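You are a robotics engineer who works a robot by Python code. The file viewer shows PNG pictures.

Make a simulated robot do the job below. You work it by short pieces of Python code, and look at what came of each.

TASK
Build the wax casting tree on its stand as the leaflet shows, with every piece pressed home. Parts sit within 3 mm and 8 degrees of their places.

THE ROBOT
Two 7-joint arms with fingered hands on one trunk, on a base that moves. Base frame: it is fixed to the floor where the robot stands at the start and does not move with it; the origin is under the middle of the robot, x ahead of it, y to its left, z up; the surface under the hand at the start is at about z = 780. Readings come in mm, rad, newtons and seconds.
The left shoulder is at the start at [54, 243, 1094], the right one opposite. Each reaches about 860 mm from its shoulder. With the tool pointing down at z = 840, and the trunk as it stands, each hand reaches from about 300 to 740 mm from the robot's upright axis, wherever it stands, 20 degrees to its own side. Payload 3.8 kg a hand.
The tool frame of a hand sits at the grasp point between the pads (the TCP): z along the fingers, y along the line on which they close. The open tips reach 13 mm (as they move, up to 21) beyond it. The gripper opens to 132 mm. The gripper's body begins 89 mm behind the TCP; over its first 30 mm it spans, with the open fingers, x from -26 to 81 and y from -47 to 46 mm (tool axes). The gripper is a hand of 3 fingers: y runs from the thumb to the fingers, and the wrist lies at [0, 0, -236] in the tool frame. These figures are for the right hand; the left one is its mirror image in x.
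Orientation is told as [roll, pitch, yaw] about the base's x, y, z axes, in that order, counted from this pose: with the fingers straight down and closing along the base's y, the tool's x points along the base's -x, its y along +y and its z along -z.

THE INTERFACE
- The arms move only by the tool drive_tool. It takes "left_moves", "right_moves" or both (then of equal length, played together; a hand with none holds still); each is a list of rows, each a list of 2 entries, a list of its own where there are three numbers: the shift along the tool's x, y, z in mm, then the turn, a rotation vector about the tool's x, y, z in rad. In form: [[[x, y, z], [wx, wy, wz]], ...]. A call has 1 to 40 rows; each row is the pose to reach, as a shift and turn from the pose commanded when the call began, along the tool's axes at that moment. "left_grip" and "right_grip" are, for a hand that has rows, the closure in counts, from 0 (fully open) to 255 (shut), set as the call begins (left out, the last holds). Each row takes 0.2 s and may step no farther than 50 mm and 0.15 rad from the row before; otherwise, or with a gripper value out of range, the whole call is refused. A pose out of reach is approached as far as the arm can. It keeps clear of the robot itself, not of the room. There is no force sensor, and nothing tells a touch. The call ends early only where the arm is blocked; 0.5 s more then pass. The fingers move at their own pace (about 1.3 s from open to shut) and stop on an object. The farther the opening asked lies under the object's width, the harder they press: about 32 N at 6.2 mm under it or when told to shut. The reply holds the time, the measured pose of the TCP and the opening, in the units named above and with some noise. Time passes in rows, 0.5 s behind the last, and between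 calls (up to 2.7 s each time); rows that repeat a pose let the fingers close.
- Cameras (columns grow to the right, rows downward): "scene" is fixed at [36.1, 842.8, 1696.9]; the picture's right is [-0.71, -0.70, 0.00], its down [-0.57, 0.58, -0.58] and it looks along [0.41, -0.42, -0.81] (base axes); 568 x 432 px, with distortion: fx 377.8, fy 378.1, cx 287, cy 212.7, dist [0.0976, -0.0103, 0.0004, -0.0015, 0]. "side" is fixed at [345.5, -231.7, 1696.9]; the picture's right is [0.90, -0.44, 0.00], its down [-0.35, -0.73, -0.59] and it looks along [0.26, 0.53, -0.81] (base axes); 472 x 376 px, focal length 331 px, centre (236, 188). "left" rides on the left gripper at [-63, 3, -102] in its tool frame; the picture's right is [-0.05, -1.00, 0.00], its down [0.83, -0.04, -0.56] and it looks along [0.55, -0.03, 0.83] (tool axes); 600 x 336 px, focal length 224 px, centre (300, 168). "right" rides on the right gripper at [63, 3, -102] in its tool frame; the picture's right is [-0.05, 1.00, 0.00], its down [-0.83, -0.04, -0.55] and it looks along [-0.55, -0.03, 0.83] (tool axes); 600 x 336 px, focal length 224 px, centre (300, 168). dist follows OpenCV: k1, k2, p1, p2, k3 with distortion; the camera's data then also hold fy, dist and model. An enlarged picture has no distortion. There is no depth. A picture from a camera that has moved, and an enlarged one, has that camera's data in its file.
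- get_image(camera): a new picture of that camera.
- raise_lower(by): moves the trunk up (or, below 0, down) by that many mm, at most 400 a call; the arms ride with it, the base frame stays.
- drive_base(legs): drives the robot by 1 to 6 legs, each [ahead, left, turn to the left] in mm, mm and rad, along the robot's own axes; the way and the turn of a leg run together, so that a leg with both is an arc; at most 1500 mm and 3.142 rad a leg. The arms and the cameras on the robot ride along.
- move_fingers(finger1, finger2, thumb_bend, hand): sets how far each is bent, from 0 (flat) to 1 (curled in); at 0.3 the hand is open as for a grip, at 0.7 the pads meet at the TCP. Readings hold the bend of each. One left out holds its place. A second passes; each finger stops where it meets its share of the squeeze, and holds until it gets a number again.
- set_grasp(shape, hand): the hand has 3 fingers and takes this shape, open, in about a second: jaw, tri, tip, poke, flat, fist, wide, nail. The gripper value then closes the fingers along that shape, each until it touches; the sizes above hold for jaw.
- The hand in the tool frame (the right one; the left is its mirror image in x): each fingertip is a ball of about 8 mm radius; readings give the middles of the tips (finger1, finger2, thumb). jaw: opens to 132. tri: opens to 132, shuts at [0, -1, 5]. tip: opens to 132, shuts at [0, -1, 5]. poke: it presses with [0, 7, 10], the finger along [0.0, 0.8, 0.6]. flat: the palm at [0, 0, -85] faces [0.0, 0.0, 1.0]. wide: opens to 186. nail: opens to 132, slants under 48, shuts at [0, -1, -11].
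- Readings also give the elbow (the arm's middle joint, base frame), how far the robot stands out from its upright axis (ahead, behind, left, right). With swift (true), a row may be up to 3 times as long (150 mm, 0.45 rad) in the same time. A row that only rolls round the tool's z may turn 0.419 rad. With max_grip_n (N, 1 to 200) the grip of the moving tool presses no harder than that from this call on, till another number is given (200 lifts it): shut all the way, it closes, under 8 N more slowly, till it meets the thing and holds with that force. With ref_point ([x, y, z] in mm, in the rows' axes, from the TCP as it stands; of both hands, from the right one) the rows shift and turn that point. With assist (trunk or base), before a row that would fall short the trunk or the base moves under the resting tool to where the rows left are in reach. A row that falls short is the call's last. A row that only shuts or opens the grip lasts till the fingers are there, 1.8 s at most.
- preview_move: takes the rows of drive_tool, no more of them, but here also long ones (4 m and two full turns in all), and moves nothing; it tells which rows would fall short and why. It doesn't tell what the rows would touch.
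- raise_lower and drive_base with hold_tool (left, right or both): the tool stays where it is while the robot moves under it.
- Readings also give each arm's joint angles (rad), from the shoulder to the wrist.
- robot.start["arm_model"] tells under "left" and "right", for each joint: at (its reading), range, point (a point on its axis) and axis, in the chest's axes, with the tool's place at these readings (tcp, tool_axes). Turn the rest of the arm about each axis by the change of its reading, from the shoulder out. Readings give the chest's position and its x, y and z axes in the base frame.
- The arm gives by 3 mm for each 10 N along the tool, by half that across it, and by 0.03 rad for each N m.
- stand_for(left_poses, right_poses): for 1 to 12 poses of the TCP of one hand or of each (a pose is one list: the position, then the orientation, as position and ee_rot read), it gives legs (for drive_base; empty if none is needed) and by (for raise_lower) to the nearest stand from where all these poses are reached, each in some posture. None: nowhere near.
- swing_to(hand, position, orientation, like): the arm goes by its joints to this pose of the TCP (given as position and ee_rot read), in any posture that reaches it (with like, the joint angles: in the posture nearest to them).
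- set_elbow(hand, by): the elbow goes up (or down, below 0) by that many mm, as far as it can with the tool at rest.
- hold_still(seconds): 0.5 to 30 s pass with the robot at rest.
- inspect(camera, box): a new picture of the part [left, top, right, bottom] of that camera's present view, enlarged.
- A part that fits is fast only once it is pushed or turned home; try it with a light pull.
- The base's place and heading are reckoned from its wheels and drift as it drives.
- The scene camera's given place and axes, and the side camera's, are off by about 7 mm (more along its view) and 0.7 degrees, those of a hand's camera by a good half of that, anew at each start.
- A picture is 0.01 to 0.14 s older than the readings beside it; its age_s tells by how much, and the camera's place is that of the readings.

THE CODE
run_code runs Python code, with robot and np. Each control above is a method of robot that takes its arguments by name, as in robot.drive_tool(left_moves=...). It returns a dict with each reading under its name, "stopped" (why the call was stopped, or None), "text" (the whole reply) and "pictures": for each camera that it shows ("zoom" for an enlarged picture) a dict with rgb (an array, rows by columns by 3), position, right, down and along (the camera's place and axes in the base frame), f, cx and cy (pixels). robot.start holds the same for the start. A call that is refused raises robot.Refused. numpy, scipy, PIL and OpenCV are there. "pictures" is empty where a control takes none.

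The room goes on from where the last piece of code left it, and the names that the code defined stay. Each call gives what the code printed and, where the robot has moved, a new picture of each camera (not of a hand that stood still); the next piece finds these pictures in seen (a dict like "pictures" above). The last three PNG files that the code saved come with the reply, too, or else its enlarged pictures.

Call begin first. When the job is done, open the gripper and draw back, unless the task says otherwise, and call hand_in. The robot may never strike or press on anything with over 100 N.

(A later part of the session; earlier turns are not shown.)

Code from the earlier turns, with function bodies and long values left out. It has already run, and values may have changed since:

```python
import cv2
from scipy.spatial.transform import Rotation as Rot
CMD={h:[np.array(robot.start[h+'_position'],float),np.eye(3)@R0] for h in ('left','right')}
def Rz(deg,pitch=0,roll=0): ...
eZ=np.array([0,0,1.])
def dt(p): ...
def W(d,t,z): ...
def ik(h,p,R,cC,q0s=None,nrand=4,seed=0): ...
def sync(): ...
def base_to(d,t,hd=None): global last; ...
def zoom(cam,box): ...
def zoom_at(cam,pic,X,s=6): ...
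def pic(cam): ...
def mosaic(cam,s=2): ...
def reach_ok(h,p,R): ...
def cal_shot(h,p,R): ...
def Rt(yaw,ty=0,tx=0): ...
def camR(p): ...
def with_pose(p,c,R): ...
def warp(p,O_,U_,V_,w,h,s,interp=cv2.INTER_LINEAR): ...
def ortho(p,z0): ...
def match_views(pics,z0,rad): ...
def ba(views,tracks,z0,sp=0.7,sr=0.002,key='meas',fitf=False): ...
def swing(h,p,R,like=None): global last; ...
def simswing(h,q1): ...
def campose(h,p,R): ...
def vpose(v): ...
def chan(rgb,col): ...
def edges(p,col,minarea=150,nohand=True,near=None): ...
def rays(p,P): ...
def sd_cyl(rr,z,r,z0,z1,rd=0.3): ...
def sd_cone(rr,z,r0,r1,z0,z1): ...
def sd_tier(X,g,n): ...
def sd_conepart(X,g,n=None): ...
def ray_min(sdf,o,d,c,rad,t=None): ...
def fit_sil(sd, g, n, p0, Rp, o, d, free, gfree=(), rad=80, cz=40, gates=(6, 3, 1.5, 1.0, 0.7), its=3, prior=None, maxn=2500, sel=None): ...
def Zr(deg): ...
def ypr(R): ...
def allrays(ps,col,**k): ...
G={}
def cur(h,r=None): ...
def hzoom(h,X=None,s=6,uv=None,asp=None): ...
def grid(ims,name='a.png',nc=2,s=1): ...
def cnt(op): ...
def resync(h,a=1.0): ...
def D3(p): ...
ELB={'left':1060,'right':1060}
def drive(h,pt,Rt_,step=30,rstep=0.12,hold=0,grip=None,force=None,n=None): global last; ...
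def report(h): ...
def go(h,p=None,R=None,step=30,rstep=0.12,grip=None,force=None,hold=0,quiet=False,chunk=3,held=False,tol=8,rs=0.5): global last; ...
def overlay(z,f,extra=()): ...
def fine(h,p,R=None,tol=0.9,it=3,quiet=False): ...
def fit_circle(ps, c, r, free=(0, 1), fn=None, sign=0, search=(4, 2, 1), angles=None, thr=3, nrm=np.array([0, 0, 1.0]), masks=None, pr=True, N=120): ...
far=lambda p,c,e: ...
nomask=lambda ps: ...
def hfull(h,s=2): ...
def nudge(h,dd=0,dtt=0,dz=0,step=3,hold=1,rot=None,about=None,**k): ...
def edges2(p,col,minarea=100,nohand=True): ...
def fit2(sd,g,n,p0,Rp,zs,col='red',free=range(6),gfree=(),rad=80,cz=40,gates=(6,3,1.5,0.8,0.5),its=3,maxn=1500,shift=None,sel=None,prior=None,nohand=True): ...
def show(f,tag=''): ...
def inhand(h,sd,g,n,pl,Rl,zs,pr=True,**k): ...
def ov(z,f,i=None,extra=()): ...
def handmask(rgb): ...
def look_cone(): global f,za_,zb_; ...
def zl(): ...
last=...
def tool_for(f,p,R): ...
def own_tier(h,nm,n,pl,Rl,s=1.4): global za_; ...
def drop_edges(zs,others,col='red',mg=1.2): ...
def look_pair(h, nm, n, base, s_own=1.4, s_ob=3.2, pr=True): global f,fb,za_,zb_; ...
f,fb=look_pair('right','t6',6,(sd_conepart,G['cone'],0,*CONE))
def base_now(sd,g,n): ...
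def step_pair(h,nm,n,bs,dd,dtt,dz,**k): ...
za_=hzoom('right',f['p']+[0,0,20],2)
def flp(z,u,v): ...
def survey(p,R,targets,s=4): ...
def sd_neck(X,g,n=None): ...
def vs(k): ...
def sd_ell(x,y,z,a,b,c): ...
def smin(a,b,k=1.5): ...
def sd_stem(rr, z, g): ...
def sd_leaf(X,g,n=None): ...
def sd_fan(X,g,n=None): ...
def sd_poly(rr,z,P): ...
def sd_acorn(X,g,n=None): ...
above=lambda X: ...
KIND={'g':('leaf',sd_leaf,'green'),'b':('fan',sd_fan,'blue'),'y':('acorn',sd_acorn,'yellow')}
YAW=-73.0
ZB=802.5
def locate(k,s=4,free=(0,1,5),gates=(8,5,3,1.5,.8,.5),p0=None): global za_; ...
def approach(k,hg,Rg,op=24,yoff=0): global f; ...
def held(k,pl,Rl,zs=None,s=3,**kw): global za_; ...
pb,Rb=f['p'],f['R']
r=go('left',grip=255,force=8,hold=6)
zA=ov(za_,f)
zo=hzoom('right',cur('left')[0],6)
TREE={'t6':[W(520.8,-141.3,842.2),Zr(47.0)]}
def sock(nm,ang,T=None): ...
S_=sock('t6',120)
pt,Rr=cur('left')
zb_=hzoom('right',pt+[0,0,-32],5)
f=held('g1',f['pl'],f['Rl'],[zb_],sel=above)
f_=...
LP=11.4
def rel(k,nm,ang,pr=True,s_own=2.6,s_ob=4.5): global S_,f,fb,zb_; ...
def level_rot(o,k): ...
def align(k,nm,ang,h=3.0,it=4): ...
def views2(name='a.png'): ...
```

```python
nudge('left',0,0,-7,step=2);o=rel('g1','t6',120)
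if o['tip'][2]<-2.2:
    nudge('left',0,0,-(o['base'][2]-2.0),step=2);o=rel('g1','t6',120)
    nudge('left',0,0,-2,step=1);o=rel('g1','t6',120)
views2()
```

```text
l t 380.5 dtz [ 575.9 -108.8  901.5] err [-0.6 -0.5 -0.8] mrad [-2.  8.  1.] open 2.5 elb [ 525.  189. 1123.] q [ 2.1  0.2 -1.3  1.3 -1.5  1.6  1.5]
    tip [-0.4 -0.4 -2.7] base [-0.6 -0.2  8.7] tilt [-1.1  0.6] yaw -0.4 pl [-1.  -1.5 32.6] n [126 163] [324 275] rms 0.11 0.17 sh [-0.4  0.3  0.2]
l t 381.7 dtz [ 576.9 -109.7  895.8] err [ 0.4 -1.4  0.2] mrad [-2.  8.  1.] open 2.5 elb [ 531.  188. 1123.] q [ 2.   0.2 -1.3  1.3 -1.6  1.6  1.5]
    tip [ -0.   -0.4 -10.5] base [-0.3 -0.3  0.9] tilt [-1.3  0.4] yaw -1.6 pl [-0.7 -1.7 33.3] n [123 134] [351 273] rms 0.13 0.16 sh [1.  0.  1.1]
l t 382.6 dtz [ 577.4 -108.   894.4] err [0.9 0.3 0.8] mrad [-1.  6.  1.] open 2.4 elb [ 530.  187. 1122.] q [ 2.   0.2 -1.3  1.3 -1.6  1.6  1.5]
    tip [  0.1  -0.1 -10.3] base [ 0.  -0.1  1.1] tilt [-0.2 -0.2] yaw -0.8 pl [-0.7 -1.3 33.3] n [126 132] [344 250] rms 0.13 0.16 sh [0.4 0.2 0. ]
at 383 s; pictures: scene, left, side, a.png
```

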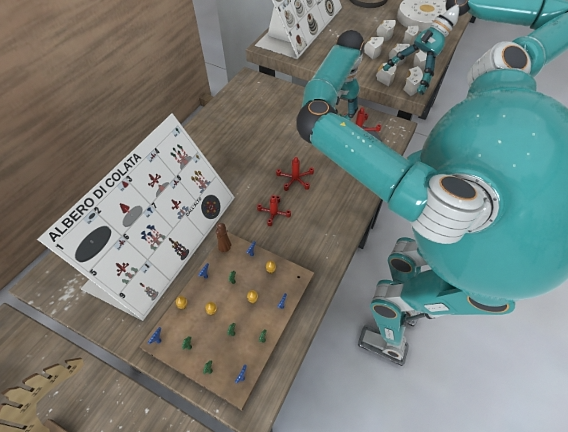

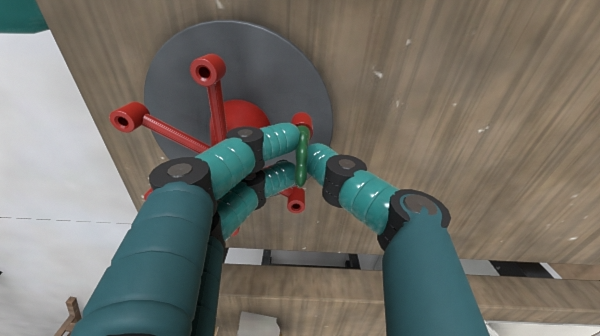

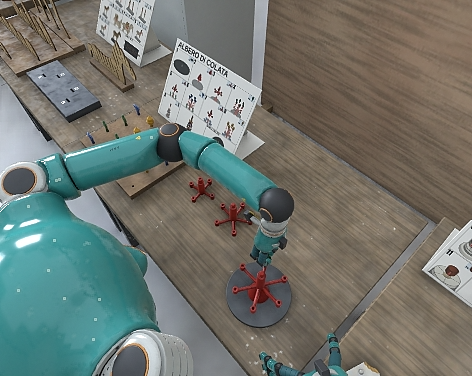

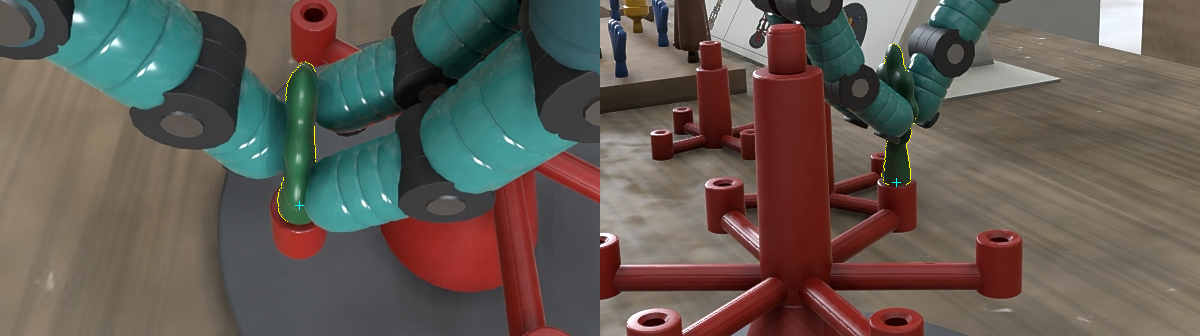

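```python
nudge('left',0,0,0,grip=255,force=18,hold=2);o=rel('g1','t6',120)
for i in range(3):
    nudge('left',0,0,-1.3,step=1);o=rel('g1','t6',120)
z6=hzoom('right',S_+[0,0,5],6)
grid([za_['rgb'][::-1,::-1],cv2.resize(z6['rgb'][::-1,::-1][84:252,150:450],None,fx=2,fy=2,interpolation=cv2.INTER_CUBIC)])
```

```text
l t 383.3 dtz [ 577.5 -107.9  894. ] err [1.  0.4 0.4] mrad [0. 8. 0.] open 3.4 elb [ 530.  187. 1122.] q [ 2.   0.2 -1.3  1.3 -1.6  1.6  1.5]
    tip [  0.1  -0.1 -10.2] base [ 0.  -0.2  1.2] tilt [-0.3 -0. ] yaw -1.0 pl [-0.6 -1.1 32.7] n [121 130] [343 268] rms 0.13 0.17 sh [0.4 0.3 0.1]
l t 384.0 dtz [ 578.1 -109.   894.5] err [ 1.5 -0.7  2.2] mrad [-5.  7.  1.] open 3.1 elb [ 530.  187. 1122.] q [ 2.   0.2 -1.3  1.3 -1.6  1.6  1.5]
    tip [  0.1   0.2 -10.5] base [0.1 0.1 0.9] tilt [-0.3 -0.3] yaw -1.0 pl [-0.5 -1.2 33.1] n [125 128] [339 265] rms 0.12 0.21 sh [1.8 0.  0.7]
l t 384.7 dtz [ 578.2 -109.   894.2] err [ 1.6 -0.7  3.2] mrad [-5.  7.  1.] open 3.5 elb [ 530.  187. 1122.] q [ 2.   0.2 -1.3  1.3 -1.6  1.6  1.5]
    tip [  0.1   0.2 -10.6] base [0.  0.1 0.8] tilt [-0.2 -0.3] yaw -0.9 pl [-0.6 -1.2 32.8] n [133 129] [332 255] rms 0.13 0.2 sh [1.8 0.1 0.9]
l t 385.4 dtz [ 578.  -108.9  894. ] err [ 1.5 -0.6  4.3] mrad [-7.  7.  1.] open 3.6 elb [ 527.  190. 1119.] q [ 2.   0.2 -1.3  1.3 -1.6  1.6  1.5]
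    tip [  0.1   0.1 -10.6] base [0.  0.1 0.8] tilt [-0.2  0.1] yaw -0.7 pl [-0.6 -1.3 32.3] n [123 129] [333 248] rms 0.12 0.19 sh [ 1.8 -0.1  0.5]
at 385 s; pictures: scene, side, a.png
```

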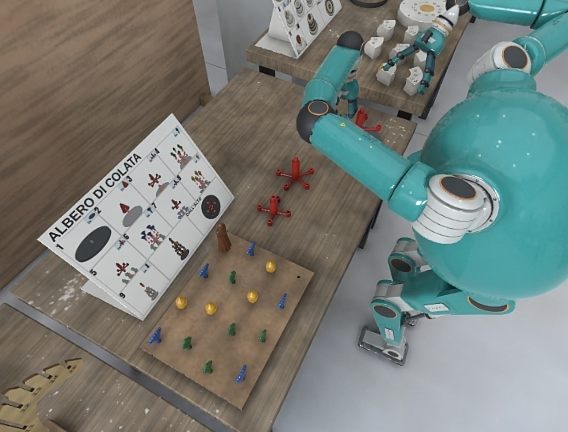

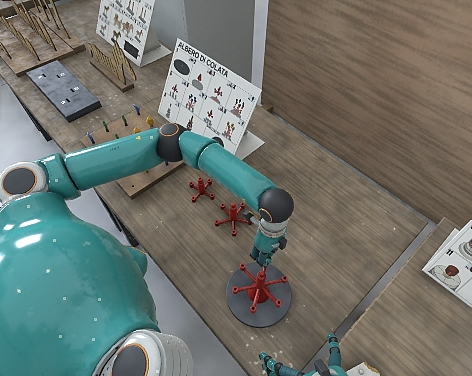

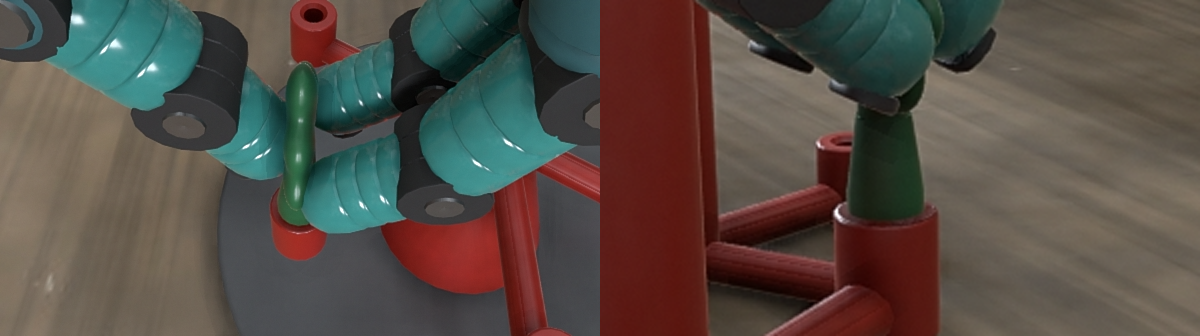

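```python
nudge('left',0,0,4,step=2)
nudge('left',0,0,0,grip=255,force=3,hold=2)
nudge('left',0,0,4,step=1);o=rel('g1','t6',120)
go('left',grip=cnt(18),hold=2,quiet=True)
go('left',CMD['left'][0]+[0,0,50],step=10,hold=1)
def placed(k,nm,ang,s=3):
    global f,za_,zb_,S_
    pn,sd,col=KIND[k[0]];S0=sock(nm,ang);za_=hzoom('left',S0+[0,0,15],s);zb_=hzoom('right',S0+[0,0,18],4)
    ft=fit2(sd_tier,G[nm],int(nm[1]),*TREE[nm],[za_,zb_],free=[0,1,2],gates=(3,1.5,.8,.5),its=2,maxn=600,shift=[0,1]);S_=sock(nm,ang,(ft['p'],ft['R']))
    zb2=with_pose(zb_,zb_['position']+ft['sh'][1],camR(zb_))
    f=fit2(sd,G[pn],0,S_+[0,0,.7],Zr(YAW),[za_,zb2],col=col,rad=42,cz=18,sel=above,free=range(5 if k[0]=='y' else 6),gates=(3,1.5,.8,.5),shift=[0,.1]);f['sh']=ft['sh']
    print('  PLACED',k,nm,ang,'off',D3(f['p']-S_).round(1),ypr(f['R']),f['n'],'tier',D3(ft['p']).round(1))
placed('g1','t6',120);views2()
```

```text
l t 386.4 dtz [ 577.9 -108.9  894.7] err [ 1.3 -0.6  1. ] mrad [-2.  7.  0.] open 3.6 elb [ 531.  187. 1122.] q [ 2.   0.2 -1.3  1.3 -1.6  1.6  1.5]
l t 387.4 dtz [ 577.9 -108.6  895.1] err [ 1.4 -0.3  1.4] mrad [ 0.  6. -1.] open 2.1 elb [ 530.  187. 1118.] q [ 2.   0.2 -1.3  1.3 -1.6  1.6  1.5]
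l t 388.7 dtz [ 576.9 -109.3  896.5] err [ 0.4 -1.  -1.2] mrad [ 0.  6. -1.] open 1.8 elb [ 529.  188. 1124.] q [ 2.   0.2 -1.3  1.3 -1.6  1.6  1.5]
    tip [ -0.1  -0.1 -10. ] base [-0.1 -0.1  1.4] tilt [-0.1 -0.1] yaw -0.2 pl [-0.9 -1.7 34.5] n [134 148] [342 272] rms 0.13 0.17 sh [1.4 0.  0.3]
l t 392.4 dtz [ 576.9 -108.9  949.1] err [ 0.4 -0.6  1.4] mrad [ 0.  6. -1.] open 18.0 elb [ 529.  186. 1151.] q [ 2.1  0.2 -1.2  1.3 -1.5  1.7  1.5]
  PLACED g1 t6 120 off [0.  0.1 1.4] {'yaw': -72.7, 'tilt_dt': array([-0.23, -0.33])} [210 229] tier [ 521.  -141.6  843.5]
at 392 s; pictures: scene, left, side, a.png
```

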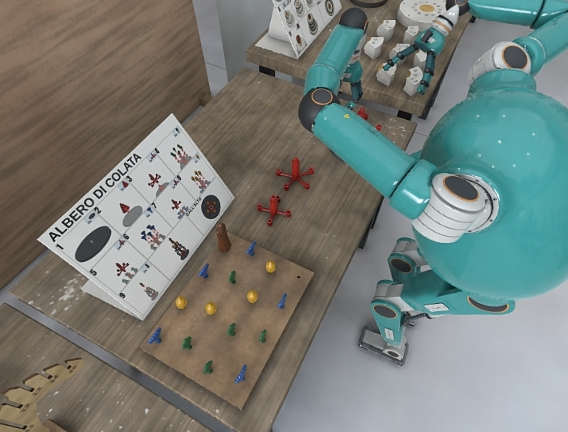

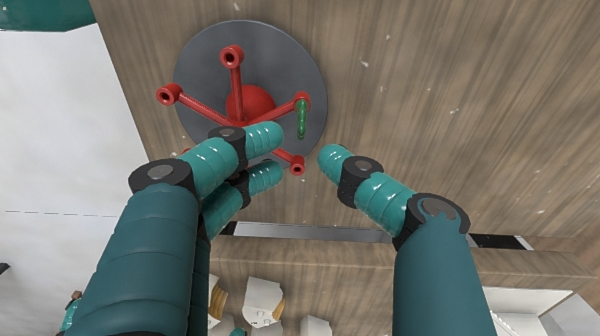

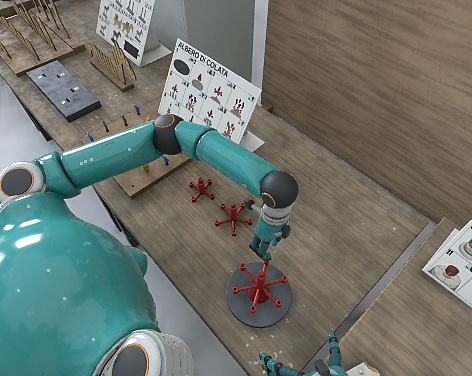

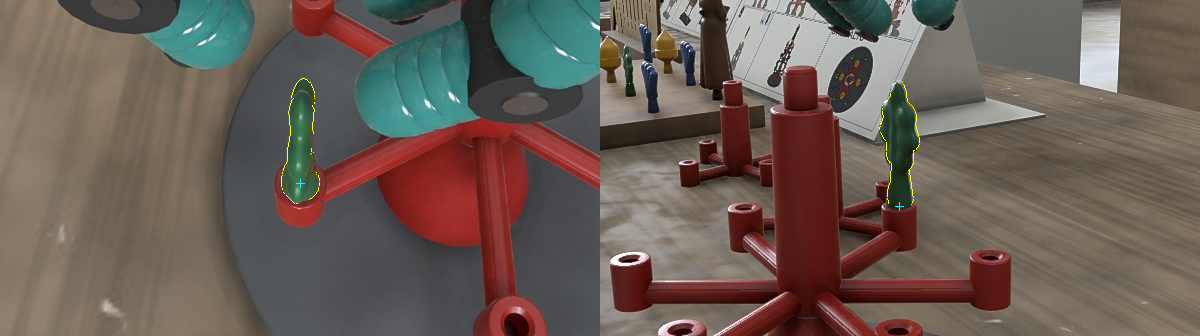

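```python
def seatpic(z,S,w=30,h=24,s=16,up=14):
    v=S-z['position'];u=np.cross(v,eZ);u/=np.linalg.norm(u)
    return warp(z,S-u*w/2+up*eZ,u,-eZ,w,h,s,cv2.INTER_CUBIC)[0]
z7=hzoom('right',S_+[0,0,5],6)
grid([seatpic(z6,S_-f['sh'][1]),seatpic(z7,S_-f['sh'][1])])
```

```text
at 392 s; pictures: a.png
```

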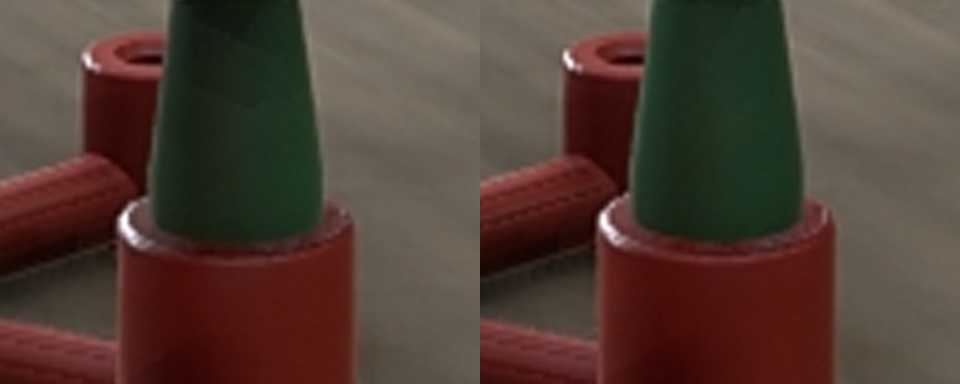

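```python
_report=report;VERB=[True]
def report(h):
    if VERB[0]: _report(h)
def pick(k,hg,Rg=None,op=24,op2=13,yoff=0,force=8,lift=60,thr=1):
    global f,zA
    Rg=Rz(107) if Rg is None else Rg
    off=approach(k,hg,Rg,op,yoff);pb=f['p']
    assert f['n'][0]>150 and f['rms']<.25
    go('left',grip=cnt(op),quiet=True)
    fine('left',pb+off+[0,0,42],Rg,quiet=True,it=2,tol=1.3)
    go('left',pb+off,Rg,step=12,hold=1,quiet=True)
    for i in range(3):
        f=locate(k,3.2,p0=pb,gates=(4,2,1,.5));pt,Rr=cur('left');e=D3(f['p']+off-pt)
        if np.hypot(*e[:2])<1.1 and abs(e[2])<1.5: break
        nudge('left',*(e*.8))
    zA=ov(za_,f)[::-1,::-1];pb,Rb=f['p'],f['R']
    go('left',grip=cnt(op2),hold=1,quiet=True)
    r=go('left',grip=255,force=force,hold=6,quiet=True);print('  grip',r['left_opening'],r['left_fingertips'])
    assert r['left_opening']>thr
    pt,Rr=cur('left');pl,Rl=Rr.T@(pb-pt),Rr.T@Rb
    nudge('left',0,0,4,step=2,hold=0);nudge('left',0,0,16,step=4);f=held(k,pl,Rl)
    assert last['left_opening']>thr and f['p'][2]>ZB+14
    go('left',CMD['left'][0]+[0,0,lift],step=15,held=thr,quiet=True)
def carry(k,nm,ang,zs,thr=1,h=26):
    S0=sock(nm,ang);p,R=tool_for(f,S0+[0,0,h],Zr(YAW) if k[0]!='y' else f['Rgoal'])
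    p0=D3(CMD['left'][0])
    go('left',W(np.clip(p0[0],490,540),max(min(p0[1],480),330),max(p0[2],925)),step=25,held=thr,quiet=True)
    go('left',W(520,120,zs),R,step=25,held=thr,quiet=True)
    go('left',[p[0],p[1],zs],R,step=25,held=thr,quiet=True)
    go('left',p,R,step=12,held=thr,hold=1,quiet=True)
def back(zs=None):
    p0=CMD['left'][0];zs=max(p0[2],zs or 0)
    if zs>p0[2]+1: go('left',[p0[0],p0[1],zs],quiet=True,step=20)
    go('left',W(520,120,zs),quiet=True)
    go('left',W(510,420,950),Rz(107),quiet=True)
def align(k,nm,ang,h=3.0,it=6):
    o=rel(k,nm,ang)
    for i in range(it):
        lev=np.hypot(*o['tilt'])>1.5 or (k[0]!='y' and abs(o['yaw'])>1.8)
        if np.hypot(*o['tip'][:2])<0.8 and abs(o['tip'][2]-h)<1.6 and not(lev and i<2): return o
        g_=.9 if i==0 else .7
        nudge('left',-g_*o['tip'][0],-g_*o['tip'][1],h-o['tip'][2],step=6,rot=level_rot(o,k) if lev and i<2 else None,about=o['tipw'])
        o=rel(k,nm,ang)
    assert np.hypot(*o['tip'][:2])<1.1
    return o
VERB[0]=False
back(985);pick('g4',29.5);carry('g4','t6',180,990);o=align('g4','t6',180);_report('left')
grid([zA,ov(zb_,f,1,[S_-f['sh'][1]])[::-1,::-1]])
```

```text
g4 dtz [456.29 576.35 802.5 ] {'yaw': -72.88, 'tilt_dt': array([0., 0.])}  rms 0.14 [290] [383] sh [] sd [0.05 0.09 0.37]
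  g4 dtz [457.09 575.38 802.5 ] {'yaw': -73.05, 'tilt_dt': array([0., 0.])}  rms 0.15 [353] [432] sh [] sd [0.04 0.09 0.39]
  grip 2.3 [[-12.4, 9.8, 4.9], [11.8, 9.2, 4.7], [0.9, -9.1, 4.2]]
   dtz [457.17 577.53 822.05] {'yaw': -75.86, 'tilt_dt': array([-1.5 , -0.73])} ('tool', array([-0.89, -0.95, 33.34])) rms 0.1 [194] [204] sh [] sd [0.25 0.65 1.08 0.61 0.21 1.01]
    tip [ 1.  -1.5 15.6] base [ 0.9 -1.3 27. ] tilt [-0.3  0.7] yaw -0.2 pl [-0.6 -1.4 33.5] n [158 211] [339 243] rms 0.13 0.2 sh [ 1.7 -0.2  0.4]
    tip [-1.1 -1.2  2.2] base [-1.2 -0.9 13.6] tilt [-0.2  1.4] yaw -1.6 pl [-0.9 -1.3 32.6] n [124 191] [382 286] rms 0.13 0.18 sh [ 1.1 -0.3 -0.6]
    tip [-0.3 -0.3  3.1] base [-0.4 -0.2 14.5] tilt [-0.3  0.5] yaw -1.2 pl [-0.4 -1.4 34. ] n [163 201] [347 288] rms 0.14 0.21 sh [ 0.3 -0.1  0.7]
l t 430.1 dtz [519.5 -76.2 909.5] err [-0.6 -2.8  2. ] mrad [-6.  1. -0.] open 2.4 elb [ 539.  227. 1124.] q [ 2.   0.3 -1.2  1.6 -1.5  1.6  1.8]
at 430 s; pictures: scene, left, side, a.png
```

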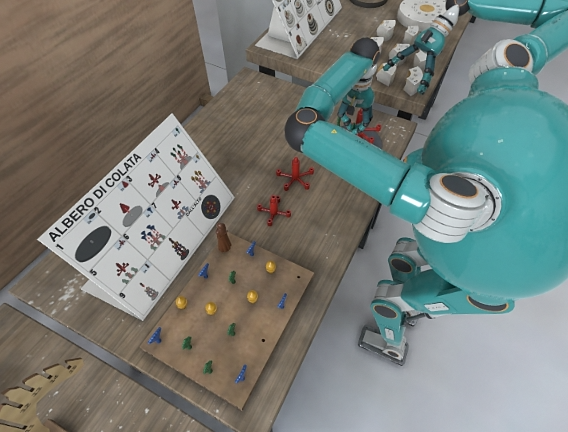

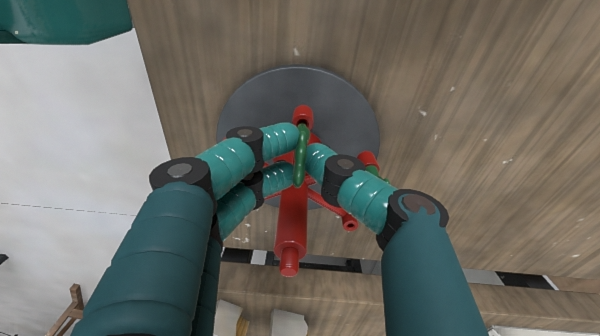

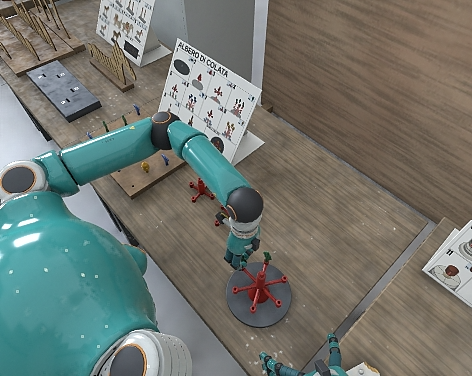

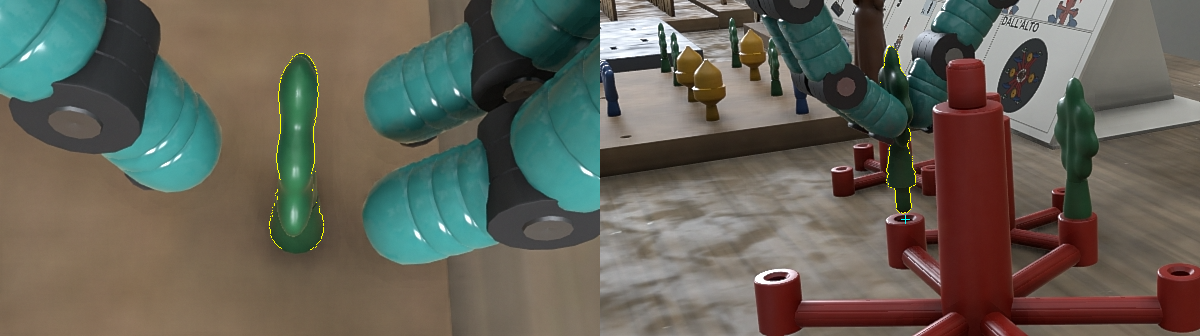

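```python
def insert(k,nm,ang,o,over=4.5,gf=20,seat=0.9):
    nudge('left',0,0,-(o['tip'][2]+3.5),step=2);o=rel(k,nm,ang)
    assert o['tip'][2]<-1.8 and np.hypot(*o['tip'][:2])<1.3 and np.hypot(*o['tilt'])<4,'not entered'
    nudge('left',-.4*o['tilt'][0]*0,0,-(o['base'][2]-2.0),step=2);o=rel(k,nm,ang)
    assert o['base'][2]<4.2,'stuck'
    nudge('left',0,0,0,grip=255,force=gf,hold=2)
    e0=cur('left')[0][2]-CMD['left'][0][2]
    nudge('left',0,0,-(max(o['base'][2]-seat,0)+over),step=1.2,hold=2);o=rel(k,nm,ang)
    e1=cur('left')[0][2]-CMD['left'][0][2];print('    give',round(e1-e0,1),'mm')
    o['give']=e1-e0;return o
def release(k,nm,ang,o,op=18,up=50,pull=True):
    nudge('left',0,0,max(o['give'],0),step=2)
    if pull:
        nudge('left',0,0,0,grip=255,force=3,hold=2);nudge('left',0,0,4,step=1.4);o2=rel(k,nm,ang)
        assert o2['base'][2]<o['base'][2]+1.1,'came up'
    go('left',grip=cnt(op),hold=2,quiet=True)
    go('left',CMD['left'][0]+[0,0,up],step=10,hold=1,quiet=True)
    placed(k,nm,ang)
o=insert('g4','t6',180,o,over=4,gf=25);zs1=hzoom('right',S_+[0,0,5],6);Sa=S_-f['sh'][1]
nudge('left',0,0,-2.8,step=1,hold=2);o2=rel('g4','t6',180);_report('left');o2['give']=o['give']+2.5;zs2=hzoom('right',S_+[0,0,5],6)
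release('g4','t6',180,o2);zs3=hzoom('right',S_+[0,0,5],6)
grid([seatpic(z,Sa,w=24) for z in (zs1,zs2,zs3)],nc=3)
```

```text
tip [-0.  -0.3 -4.8] base [-0.1 -0.1  6.6] tilt [-0.2  0.9] yaw -0.4 pl [-0.8 -1.3 33. ] n [137 140] [372 291] rms 0.14 0.18 sh [ 0.8 -0.2 -0.6]
    tip [-0.1  0.  -9.9] base [-0.2  0.1  1.5] tilt [-0.3  0.7] yaw -1.1 pl [-0.6 -1.4 33.5] n [132 136] [391 268] rms 0.14 0.19 sh [ 1.  -0.3 -0.1]
    tip [ -0.1   0.  -10.7] base [-0.1 -0.1  0.7] tilt [-0.1 -0.7] yaw -0.4 pl [-1.1 -1.3 32.6] n [133 149] [363 300] rms 0.14 0.2 sh [ 1.8 -0.3 -0.3]
    give 2.7 mm
    tip [ -0.1  -0.1 -10.8] base [-0.1 -0.2  0.6] tilt [-0.  -0.4] yaw -0.2 pl [-0.9 -1.3 32.4] n [128 137] [378 279] rms 0.13 0.19 sh [ 1.4 -0.3 -0.1]
l t 435.2 dtz [521.4 -76.9 893.1] err [ 1.2 -3.5  4.2] mrad [-7. -2.  1.] open 2.8 elb [ 541.  228. 1116.] q [ 2.   0.3 -1.3  1.6 -1.6  1.6  1.8]
    tip [ -0.    0.2 -10.5] base [-0.   0.   0.9] tilt [ 0. -1.] yaw -0.2 pl [-0.  -1.4 35.9] n [157 153] [380 292] rms 0.14 0.19 sh [-0.1 -0.4  0. ]
  PLACED g4 t6 180 off [-0.  -0.3  1.2] {'yaw': -72.5, 'tilt_dt': array([0.07, 0.35])} [244 198] tier [ 520.5 -142.   842.8]
at 442 s; pictures: scene, left, side, a.png
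```

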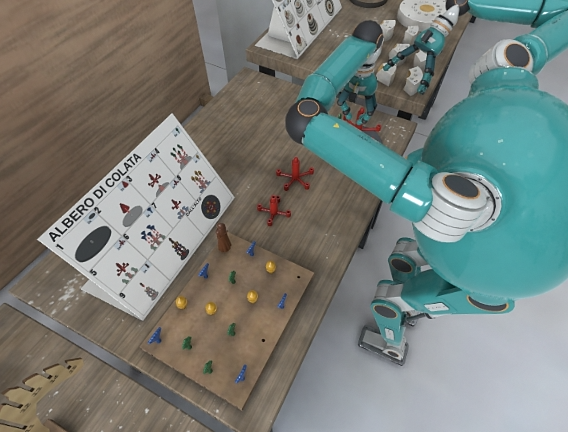

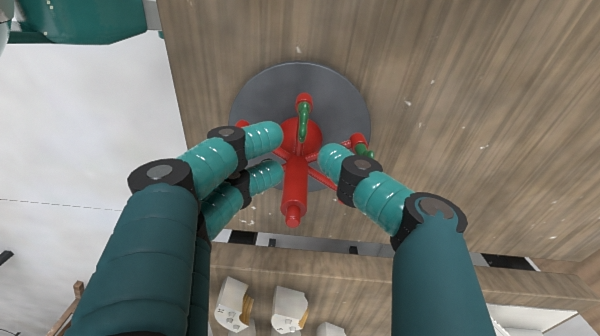

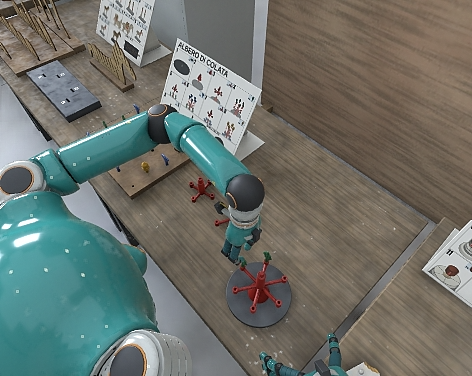

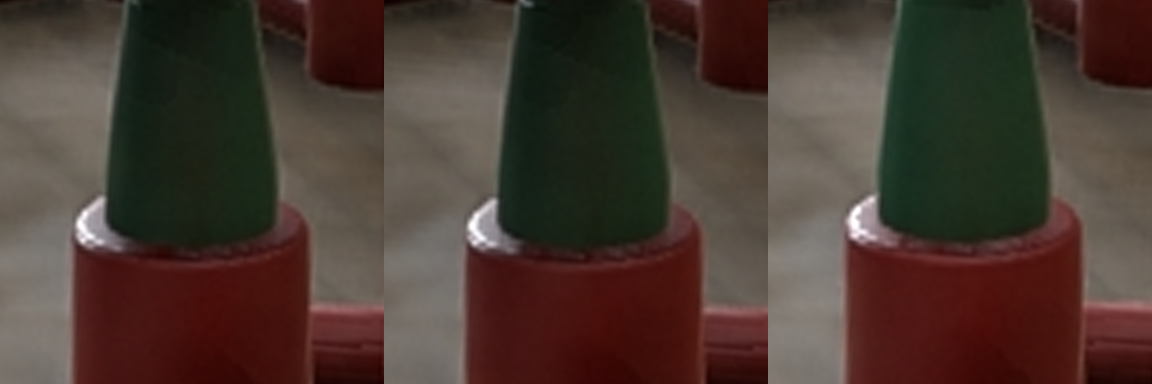

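```python
def do(k,nm,ang,hg,zs,**kw):
    global o
    back(zs);pick(k,hg,**kw);carry(k,nm,ang,zs+5);o=align(k,nm,ang);o=insert(k,nm,ang,o,over=5.2,gf=22);release(k,nm,ang,o);_report('left')
    views2()
do('g3','t6',240,29.5,985)
```

```text
g3 dtz [526.43 597.02 802.5 ] {'yaw': -72.98, 'tilt_dt': array([0., 0.])}  rms 0.13 [324] [387] sh [] sd [0.04 0.08 0.42]
  g3 dtz [525.63 598.41 802.5 ] {'yaw': -72.87, 'tilt_dt': array([0., 0.])}  rms 0.15 [358] [438] sh [] sd [0.04 0.09 0.38]
  grip 1.7 [[-12.1, 7.3, 5.0], [11.7, 7.9, 4.9], [-1.2, -10.2, 3.9]]
   dtz [527.61 599.19 828.93] {'yaw': -70.34, 'tilt_dt': array([-0.16,  7.03])} ('tool', array([-2.59, -1.08, 27.77])) rms 0.13 [161] [240] sh [] sd [0.15 0.34 0.73 0.38 0.19 0.59]
    tip [-0.1 -1.2 10.8] base [-0.3 -1.4 22.1] tilt [-0.9 -1. ] yaw -4.6 pl [-1.1 -1.8 29.9] n [ 83 220] [355 207] rms 0.13 0.22 sh [-0.3  0.5  1.8]
    tip [-0.   1.8  2.5] base [-0.1  0.8 13.9] tilt [-0.1 -4.8] yaw 0.5 pl [-0.7 -1.8 32.4] n [140 229] [357 241] rms 0.14 0.18 sh [-0.   0.1  0.3]
    tip [-0.   0.6  4. ] base [-0.   0.5 15.4] tilt [-0.1 -0.5] yaw -0.5 pl [-0.8 -1.8 32. ] n [126 247] [357 252] rms 0.15 0.17 sh [-1.3  0.6 -1. ]
    tip [-0.3  0.1 -4.4] base [-0.4  0.   7. ] tilt [-0.4 -0.7] yaw -1.1 pl [-0.3 -1.9 32.1] n [104 199] [327 248] rms 0.15 0.16 sh [-1.1  0.5 -0.5]
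    tip [-0.5  0.3 -9.6] base [-0.5  0.3  1.8] tilt [-0.3  0.1] yaw -0.2 pl [-0.5 -1.9 32.6] n [120 180] [343 248] rms 0.14 0.18 sh [-0.9 -0.1 -0.3]
    tip [ -0.3   0.1 -10.6] base [-0.3  0.2  0.8] tilt [0.1 0.4] yaw -0.7 pl [ 0.3 -1.4 32.5] n [ 99 164] [283 267] rms 0.14 0.22 sh [-1.5  0.1 -0. ]
    give 5.2 mm
    tip [ -0.2  -0.  -10. ] base [-0.1 -0.1  1.4] tilt [ 0.3 -0.2] yaw -1.7 pl [-0.8 -1.6 34.5] n [ 81 187] [342 262] rms 0.14 0.17 sh [-2.2 -0.  -0.1]
  PLACED g3 t6 240 off [ 0.  -0.2  1.1] {'yaw': -73.57, 'tilt_dt': array([-0.01,  0.21])} [213 217] tier [ 521.1 -142.3  842.6]
l t 491.1 dtz [ 462.6 -111.4  946.2] err [-0.7 -1.  -0.7] mrad [ 3. -0.  3.] open 18.3 elb [ 519.  179. 1182.] q [ 2.2  0.2 -1.3  1.6 -1.3  1.6  1.9]
at 491 s; pictures: scene, left, side, a.png
```

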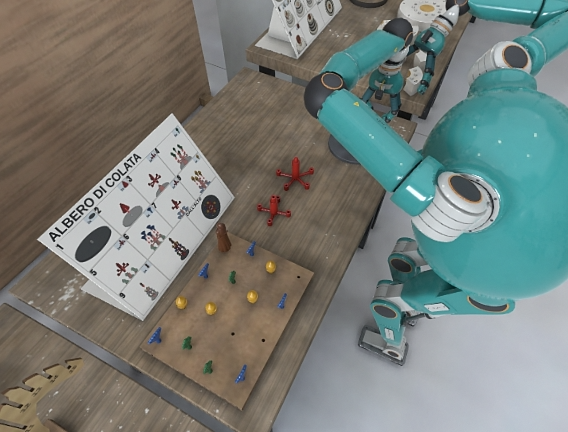

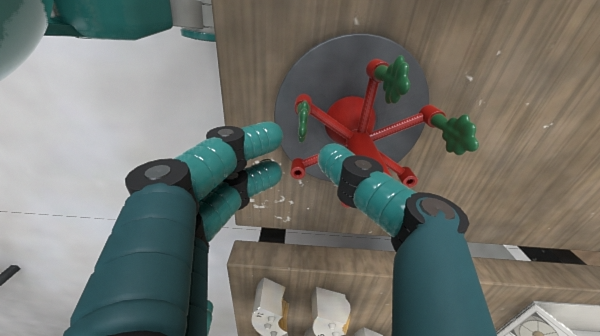

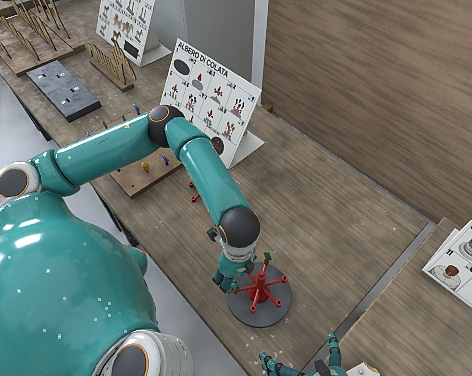

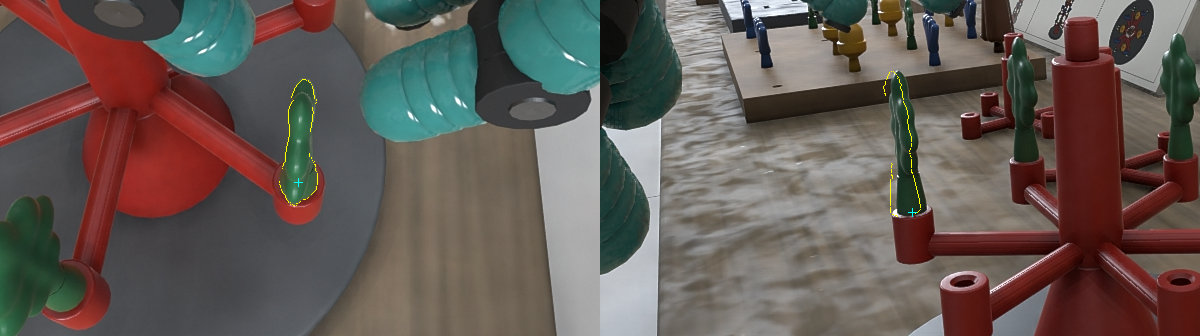

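```python
_held=held
def held(k,pl,Rl,zs=None,s=3,**kw):
    if not zs: kw.setdefault('prior',[.15,.15,.1,.2,.2,.2])
    return _held(k,pl,Rl,zs,s,**kw)
def views2(name='a.png'): grid([za_['rgb'][::-1,::-1],zb_['rgb'][::-1,::-1]],name)
do('g2','t6',60,29.5,985)
```

```text
g2 dtz [597.57 488.63 802.5 ] {'yaw': -73.05, 'tilt_dt': array([0., 0.])}  rms 0.14 [324] [394] sh [] sd [0.04 0.08 0.36]
  g2 dtz [596.79 487.38 802.5 ] {'yaw': -73.25, 'tilt_dt': array([0., 0.])}  rms 0.14 [354] [425] sh [] sd [0.04 0.09 0.39]
  grip 0.7 [[-12.2, 7.1, 4.4], [11.6, 8.6, 5.6], [0.1, -10.2, 4.3]]
Traceback (most recent call last):
  File "code68", line 7, in <module>
    do('g2','t6',60,29.5,985)
    ~~^^^^^^^^^^^^^^^^^^^^^^^
  File "code67", line 4, in do
    back(zs);pick(k,hg,**kw);carry(k,nm,ang,zs+5);o=align(k,nm,ang);o=insert(k,nm,ang,o,over=5.2,gf=22);release(k,nm,ang,o);_report('left')
             ~~~~^^^^^^^^^^^
  File "code65", line 20, in pick
    assert r['left_opening']>thr
           ^^^^^^^^^^^^^^^^^^^^^
AssertionError
at 510 s; pictures: scene, left, side, 862_zoom.png, 868_zoom.png
```

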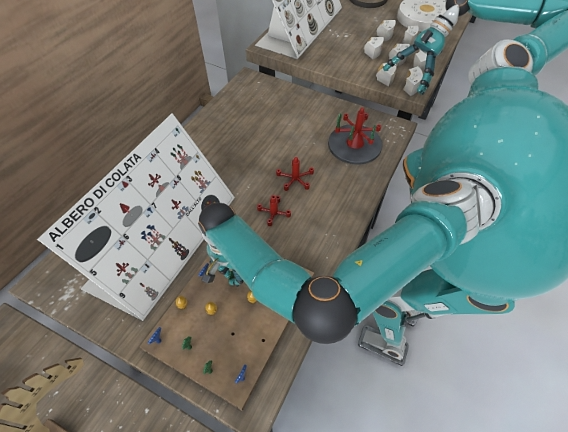

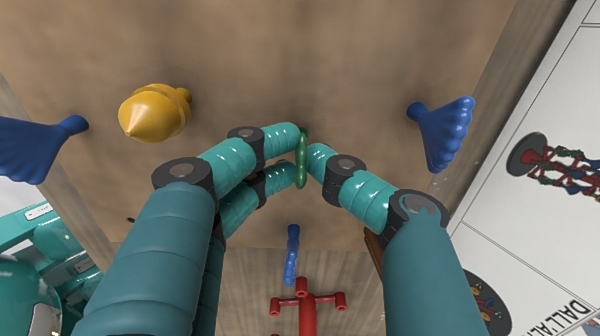

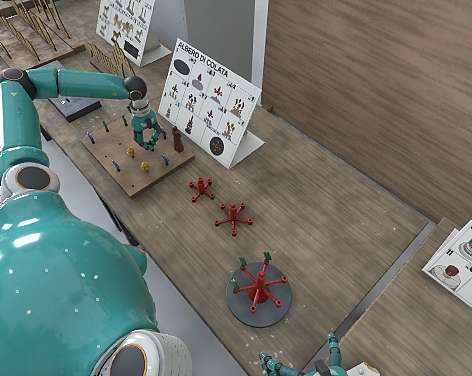

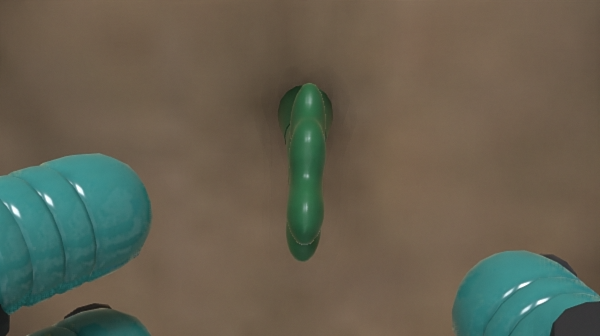

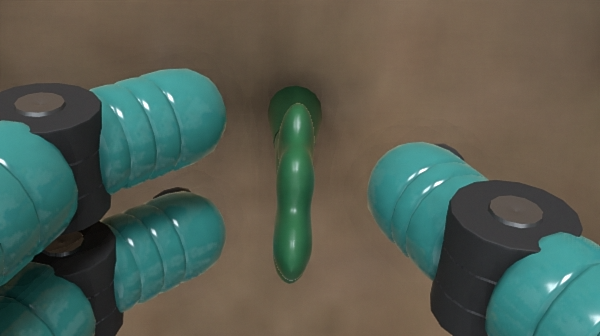

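```python
def gap(h='left'):
    t=last[h+'_fingertips'];return (t[0][1]+t[1][1])/2-t[2][1]
def go(h,p=None,R=None,step=30,rstep=0.12,grip=None,force=None,hold=0,quiet=False,chunk=3,held=False,tol=8,rs=0.5):
    global last
    p=CMD[h][0].copy() if p is None else np.array(p,float);R=CMD[h][1].copy() if R is None else R
    while True:
        p0,Rc=CMD[h];w=Rot.from_matrix(Rc.T@R).as_rotvec()
        n=max(1,int(np.ceil(max(np.linalg.norm(p-p0)/step,np.linalg.norm(w)/rstep))))
        k=min(n,max(chunk,int(chunk*min(30/step,0.12/rstep,8))));fin=k==n
        pt=p0+(p-p0)*k/n;Rt_=Rc@Rot.from_rotvec(w*k/n).as_matrix()
        r=drive(h,pt,Rt_,n=k,hold=hold if fin else 0,grip=grip,force=force);grip=force=None
        if np.linalg.norm(cur(h)[0]-pt)>tol: _report(h);print(r['text']);resync(h);raise RuntimeError('off target')
        if held and gap(h)<12+held: _report(h);raise RuntimeError('lost the part')
        if r[h+'_elbow'][2]<ELB[h]:
            z_=r[h+'_elbow'][2];last=robot.set_elbow(hand=h,by=float(ELB[h]+70-z_));print('  elbow',h,z_,'->',last[h+'_elbow'][2])
            if last[h+'_elbow'][2]<ELB[h]-70: _report(h);raise RuntimeError('elbow low')
        if fin: break
        if rs: resync(h,rs)
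    if not quiet: report(h)
    return last
def lift_out(k,lift=60,thr=1):
    global f
    assert gap()>12+thr
    pt,Rr=cur('left');pl,Rl=Rr.T@(f['p']-pt),Rr.T@f['R']
    nudge('left',0,0,4,step=2,hold=0);nudge('left',0,0,16,step=4);f=held(k,pl,Rl)
    assert gap()>12+thr and f['n'][0]>90
    go('left',CMD['left'][0]+[0,0,lift],step=15,held=thr,quiet=True)
def pick(k,hg,Rg=None,op=24,op2=13,yoff=0,force=8,lift=60,thr=1):
    global f,zA
    Rg=Rz(107) if Rg is None else Rg
    off=approach(k,hg,Rg,op,yoff);pb=f['p']
    assert f['n'][0]>150 and f['rms']<.25
    go('left',grip=cnt(op),quiet=True)
    fine('left',pb+off+[0,0,42],Rg,quiet=True,it=2,tol=1.3)
    go('left',pb+off,Rg,step=12,hold=1,quiet=True)
    for i in range(3):
        f=locate(k,3.2,p0=pb,gates=(4,2,1,.5));pt,Rr=cur('left');e=D3(f['p']+off-pt)
        if (np.hypot(*e[:2])<1.1 and abs(e[2])<1.5) or i==2: break
        nudge('left',*(e*.8))
    zA=ov(za_,f)[::-1,::-1]
    go('left',grip=cnt(op2),hold=1,quiet=True)
    r=go('left',grip=255,force=force,hold=6,quiet=True);print('  grip',r['left_opening'],r['left_fingertips'])
    lift_out(k,lift,thr)
def put(k,nm,ang,zs,**kw):
    global o
    carry(k,nm,ang,zs+5);o=align(k,nm,ang);o=insert(k,nm,ang,o,over=5.2,gf=22);release(k,nm,ang,o,**kw);_report('left');views2()
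def do(k,nm,ang,hg,zs,**kw):
    back(zs);pick(k,hg,**kw);put(k,nm,ang,zs)
lift_out('g2');put('g2','t6',60,985)
```

```text
dtz [600.79 487.92 821.32] {'yaw': -73.25, 'tilt_dt': array([ 0.15, -0.1 ])} ('tool', array([ 0.95, -0.79, 34.38])) rms 0.16 [193] [246] sh [] sd [0.05 0.09 0.09 0.16 0.12 0.2 ]
    tip [ 0.4  1.6 14.8] base [ 0.   1.5 26.1] tilt [-1.7 -0.6] yaw -2.2 pl [ 0.  -1.3 33.1] n [150 222] [491 279] rms 0.14 0.17 sh [ 1.   0.1 -0.2]
    tip [-0.7  0.3  2.6] base [-0.7  0.2 14. ] tilt [-0.2 -0.5] yaw 3.6 pl [ 0.2 -1.6 33.5] n [148 213] [461 335] rms 0.11 0.14 sh [1.5 0.6 0.5]
    tip [ 0.8 -0.4  4.1] base [ 0.7 -0.4 15.5] tilt [-0.5  0. ] yaw -0.6 pl [ 0.4 -1.5 33.8] n [156 231] [494 277] rms 0.11 0.14 sh [2.  0.7 0.7]
    tip [1.  0.1 3.1] base [ 0.9  0.1 14.5] tilt [-0.5  0.1] yaw 0.0 pl [ 0.2 -1.5 33.3] n [156 218] [453 324] rms 0.11 0.13 sh [1.3 0.7 0.4]
    tip [-0.5  0.3  3. ] base [-0.6  0.3 14.4] tilt [-0.5  0.2] yaw 0.1 pl [ 0.1 -1.5 33.2] n [162 234] [446 305] rms 0.11 0.14 sh [0.  1.5 0.4]
    tip [ 0.   0.3 -1.7] base [0.  0.5 9.7] tilt [0.1 1. ] yaw -0.3 pl [ 0.2 -1.2 32.7] n [134 186] [478 308] rms 0.12 0.16 sh [1.3 0.5 0.6]
Traceback (most recent call last):
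  File "code69", line 50, in <module>
    lift_out('g2');put('g2','t6',60,985)
                   ~~~^^^^^^^^^^^^^^^^^^
  File "code69", line 47, in put
    carry(k,nm,ang,zs+5);o=align(k,nm,ang);o=insert(k,nm,ang,o,over=5.2,gf=22);release(k,nm,ang,o,**kw);_report('left');views2()
                                             ~~~~~~^^^^^^^^^^^^^^^^^^^^^^^^^^^
  File "code66", line 4, in insert
    assert o['tip'][2]<-1.8 and np.hypot(*o['tip'][:2])<1.3 and np.hypot(*o['tilt'])<4,'not entered'
           ^^^^^^^^^^^^^^^^^^^^^^^^^^^^^^^^^^^^^^^^^^^^^^^^^^^^^^^^^^^^^^^^^^^^^^^^^^^
AssertionError: not entered
at 530 s; pictures: scene, left, side, 902_zoom.png, 904_zoom.png, 905_zoom.png
```

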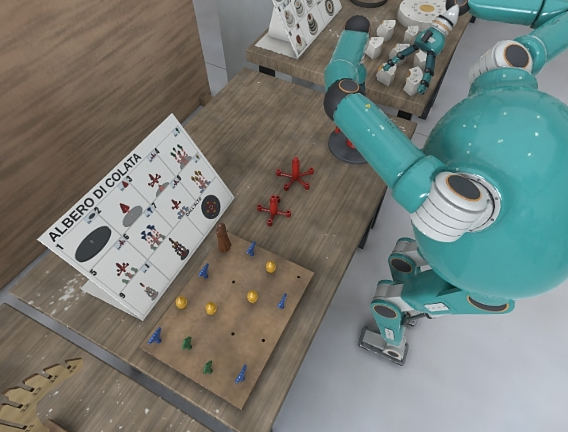

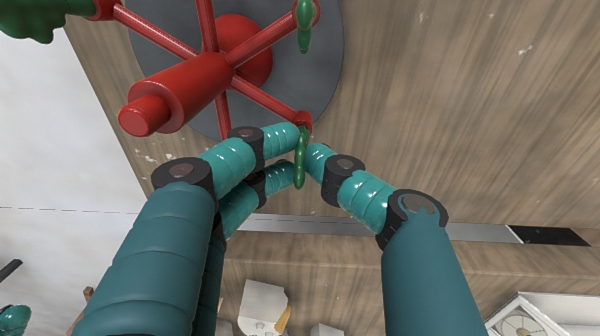

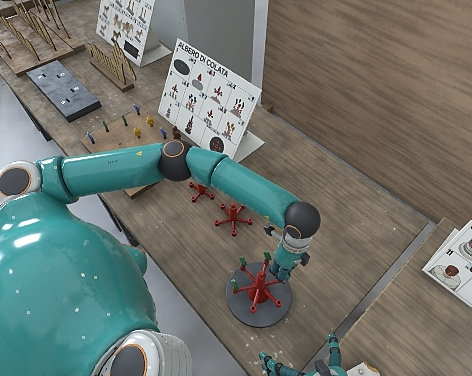

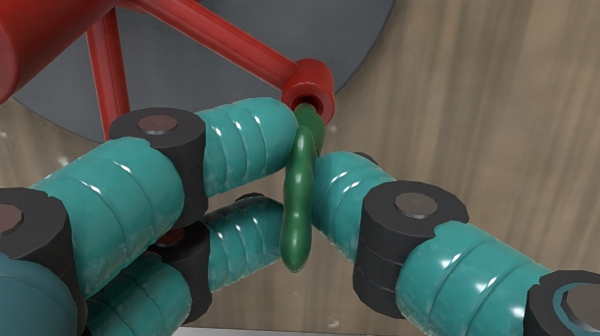

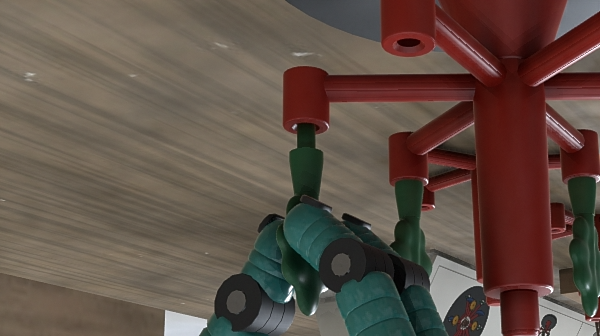

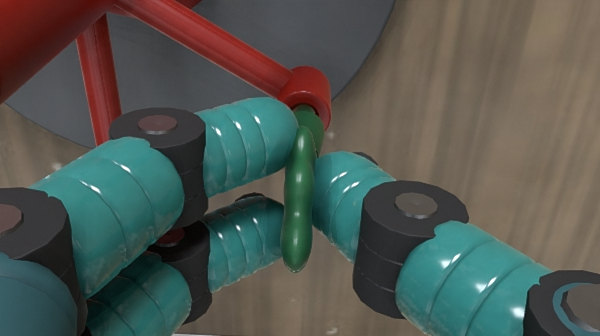

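```python
def insert(k,nm,ang,o,over=5.2,gf=22,seat=0.9):
    if o['tip'][2]>0: nudge('left',0,0,-(o['tip'][2]+3.5),step=2);o=rel(k,nm,ang)
    for i in range(2):
        if o['tip'][2]<-2.8: break
        assert np.hypot(*o['tip'][:2])<1.6 and np.hypot(*o['tilt'])<4,'off'
        nudge('left',-.6*o['tip'][0]-.3*o['tilt'][0],-.6*o['tip'][1]-.3*o['tilt'][1],-2,step=1);o=rel(k,nm,ang)
    assert o['tip'][2]<-2.5 and np.hypot(*o['tip'][:2])<1.3 and np.hypot(*o['tilt'])<4,'not entered'
    nudge('left',0,0,-(o['base'][2]-2.0),step=2);o=rel(k,nm,ang)
    assert o['base'][2]<4.2,'stuck'
    nudge('left',0,0,0,grip=255,force=gf,hold=2)
    e0=cur('left')[0][2]-CMD['left'][0][2]
    nudge('left',0,0,-(max(o['base'][2]-seat,0)+over),step=1.2,hold=2);o=rel(k,nm,ang)
    e1=cur('left')[0][2]-CMD['left'][0][2];print('    give',round(e1-e0,1),'mm')
    o['give']=e1-e0;return o
o=rel('g2','t6',60);o=insert('g2','t6',60,o);release('g2','t6',60,o);views2()
```

```text
tip [-0.1  0.3 -1.8] base [-0.   0.5  9.6] tilt [0.2 1. ] yaw -0.4 pl [ 0.2 -1.1 32.5] n [130 185] [470 312] rms 0.11 0.16 sh [1.4 0.6 0.7]
    tip [-0.4  0.1 -5.4] base [-0.5  0.2  6. ] tilt [-0.3  0.5] yaw -2.0 pl [-0.  -1.4 32.7] n [134 170] [423 298] rms 0.16 0.16 sh [0.7 0.8 1.4]
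    tip [-0.2  0.4 -8.9] base [-0.3  0.4  2.5] tilt [-0.7  0.3] yaw -6.6 pl [ 0.2 -1.5 32.4] n [123 154] [457 282] rms 0.15 0.18 sh [0.7 0.5 1.5]
    tip [ 0.3  0.3 -9.7] base [0.4 0.1 1.7] tilt [ 0.1 -0.9] yaw -8.4 pl [ 0.  -1.3 32.3] n [121 120] [439 321] rms 0.12 0.16 sh [ 0.5 -0.4  0.4]
    give 4.3 mm
    tip [-0.3  0.2 -9.9] base [-0.2  0.1  1.5] tilt [ 0.1 -0.2] yaw -0.9 pl [-0.3 -1.6 33.9] n [146 157] [469 277] rms 0.14 0.17 sh [0.6 0.8 1.3]
  PLACED g2 t6 60 off [-0.  -0.1  1.3] {'yaw': -73.08, 'tilt_dt': array([ 0.09, -0.07])} [241 281] tier [ 521.6 -142.1  841. ]
at 540 s; pictures: scene, left, side, a.png
```

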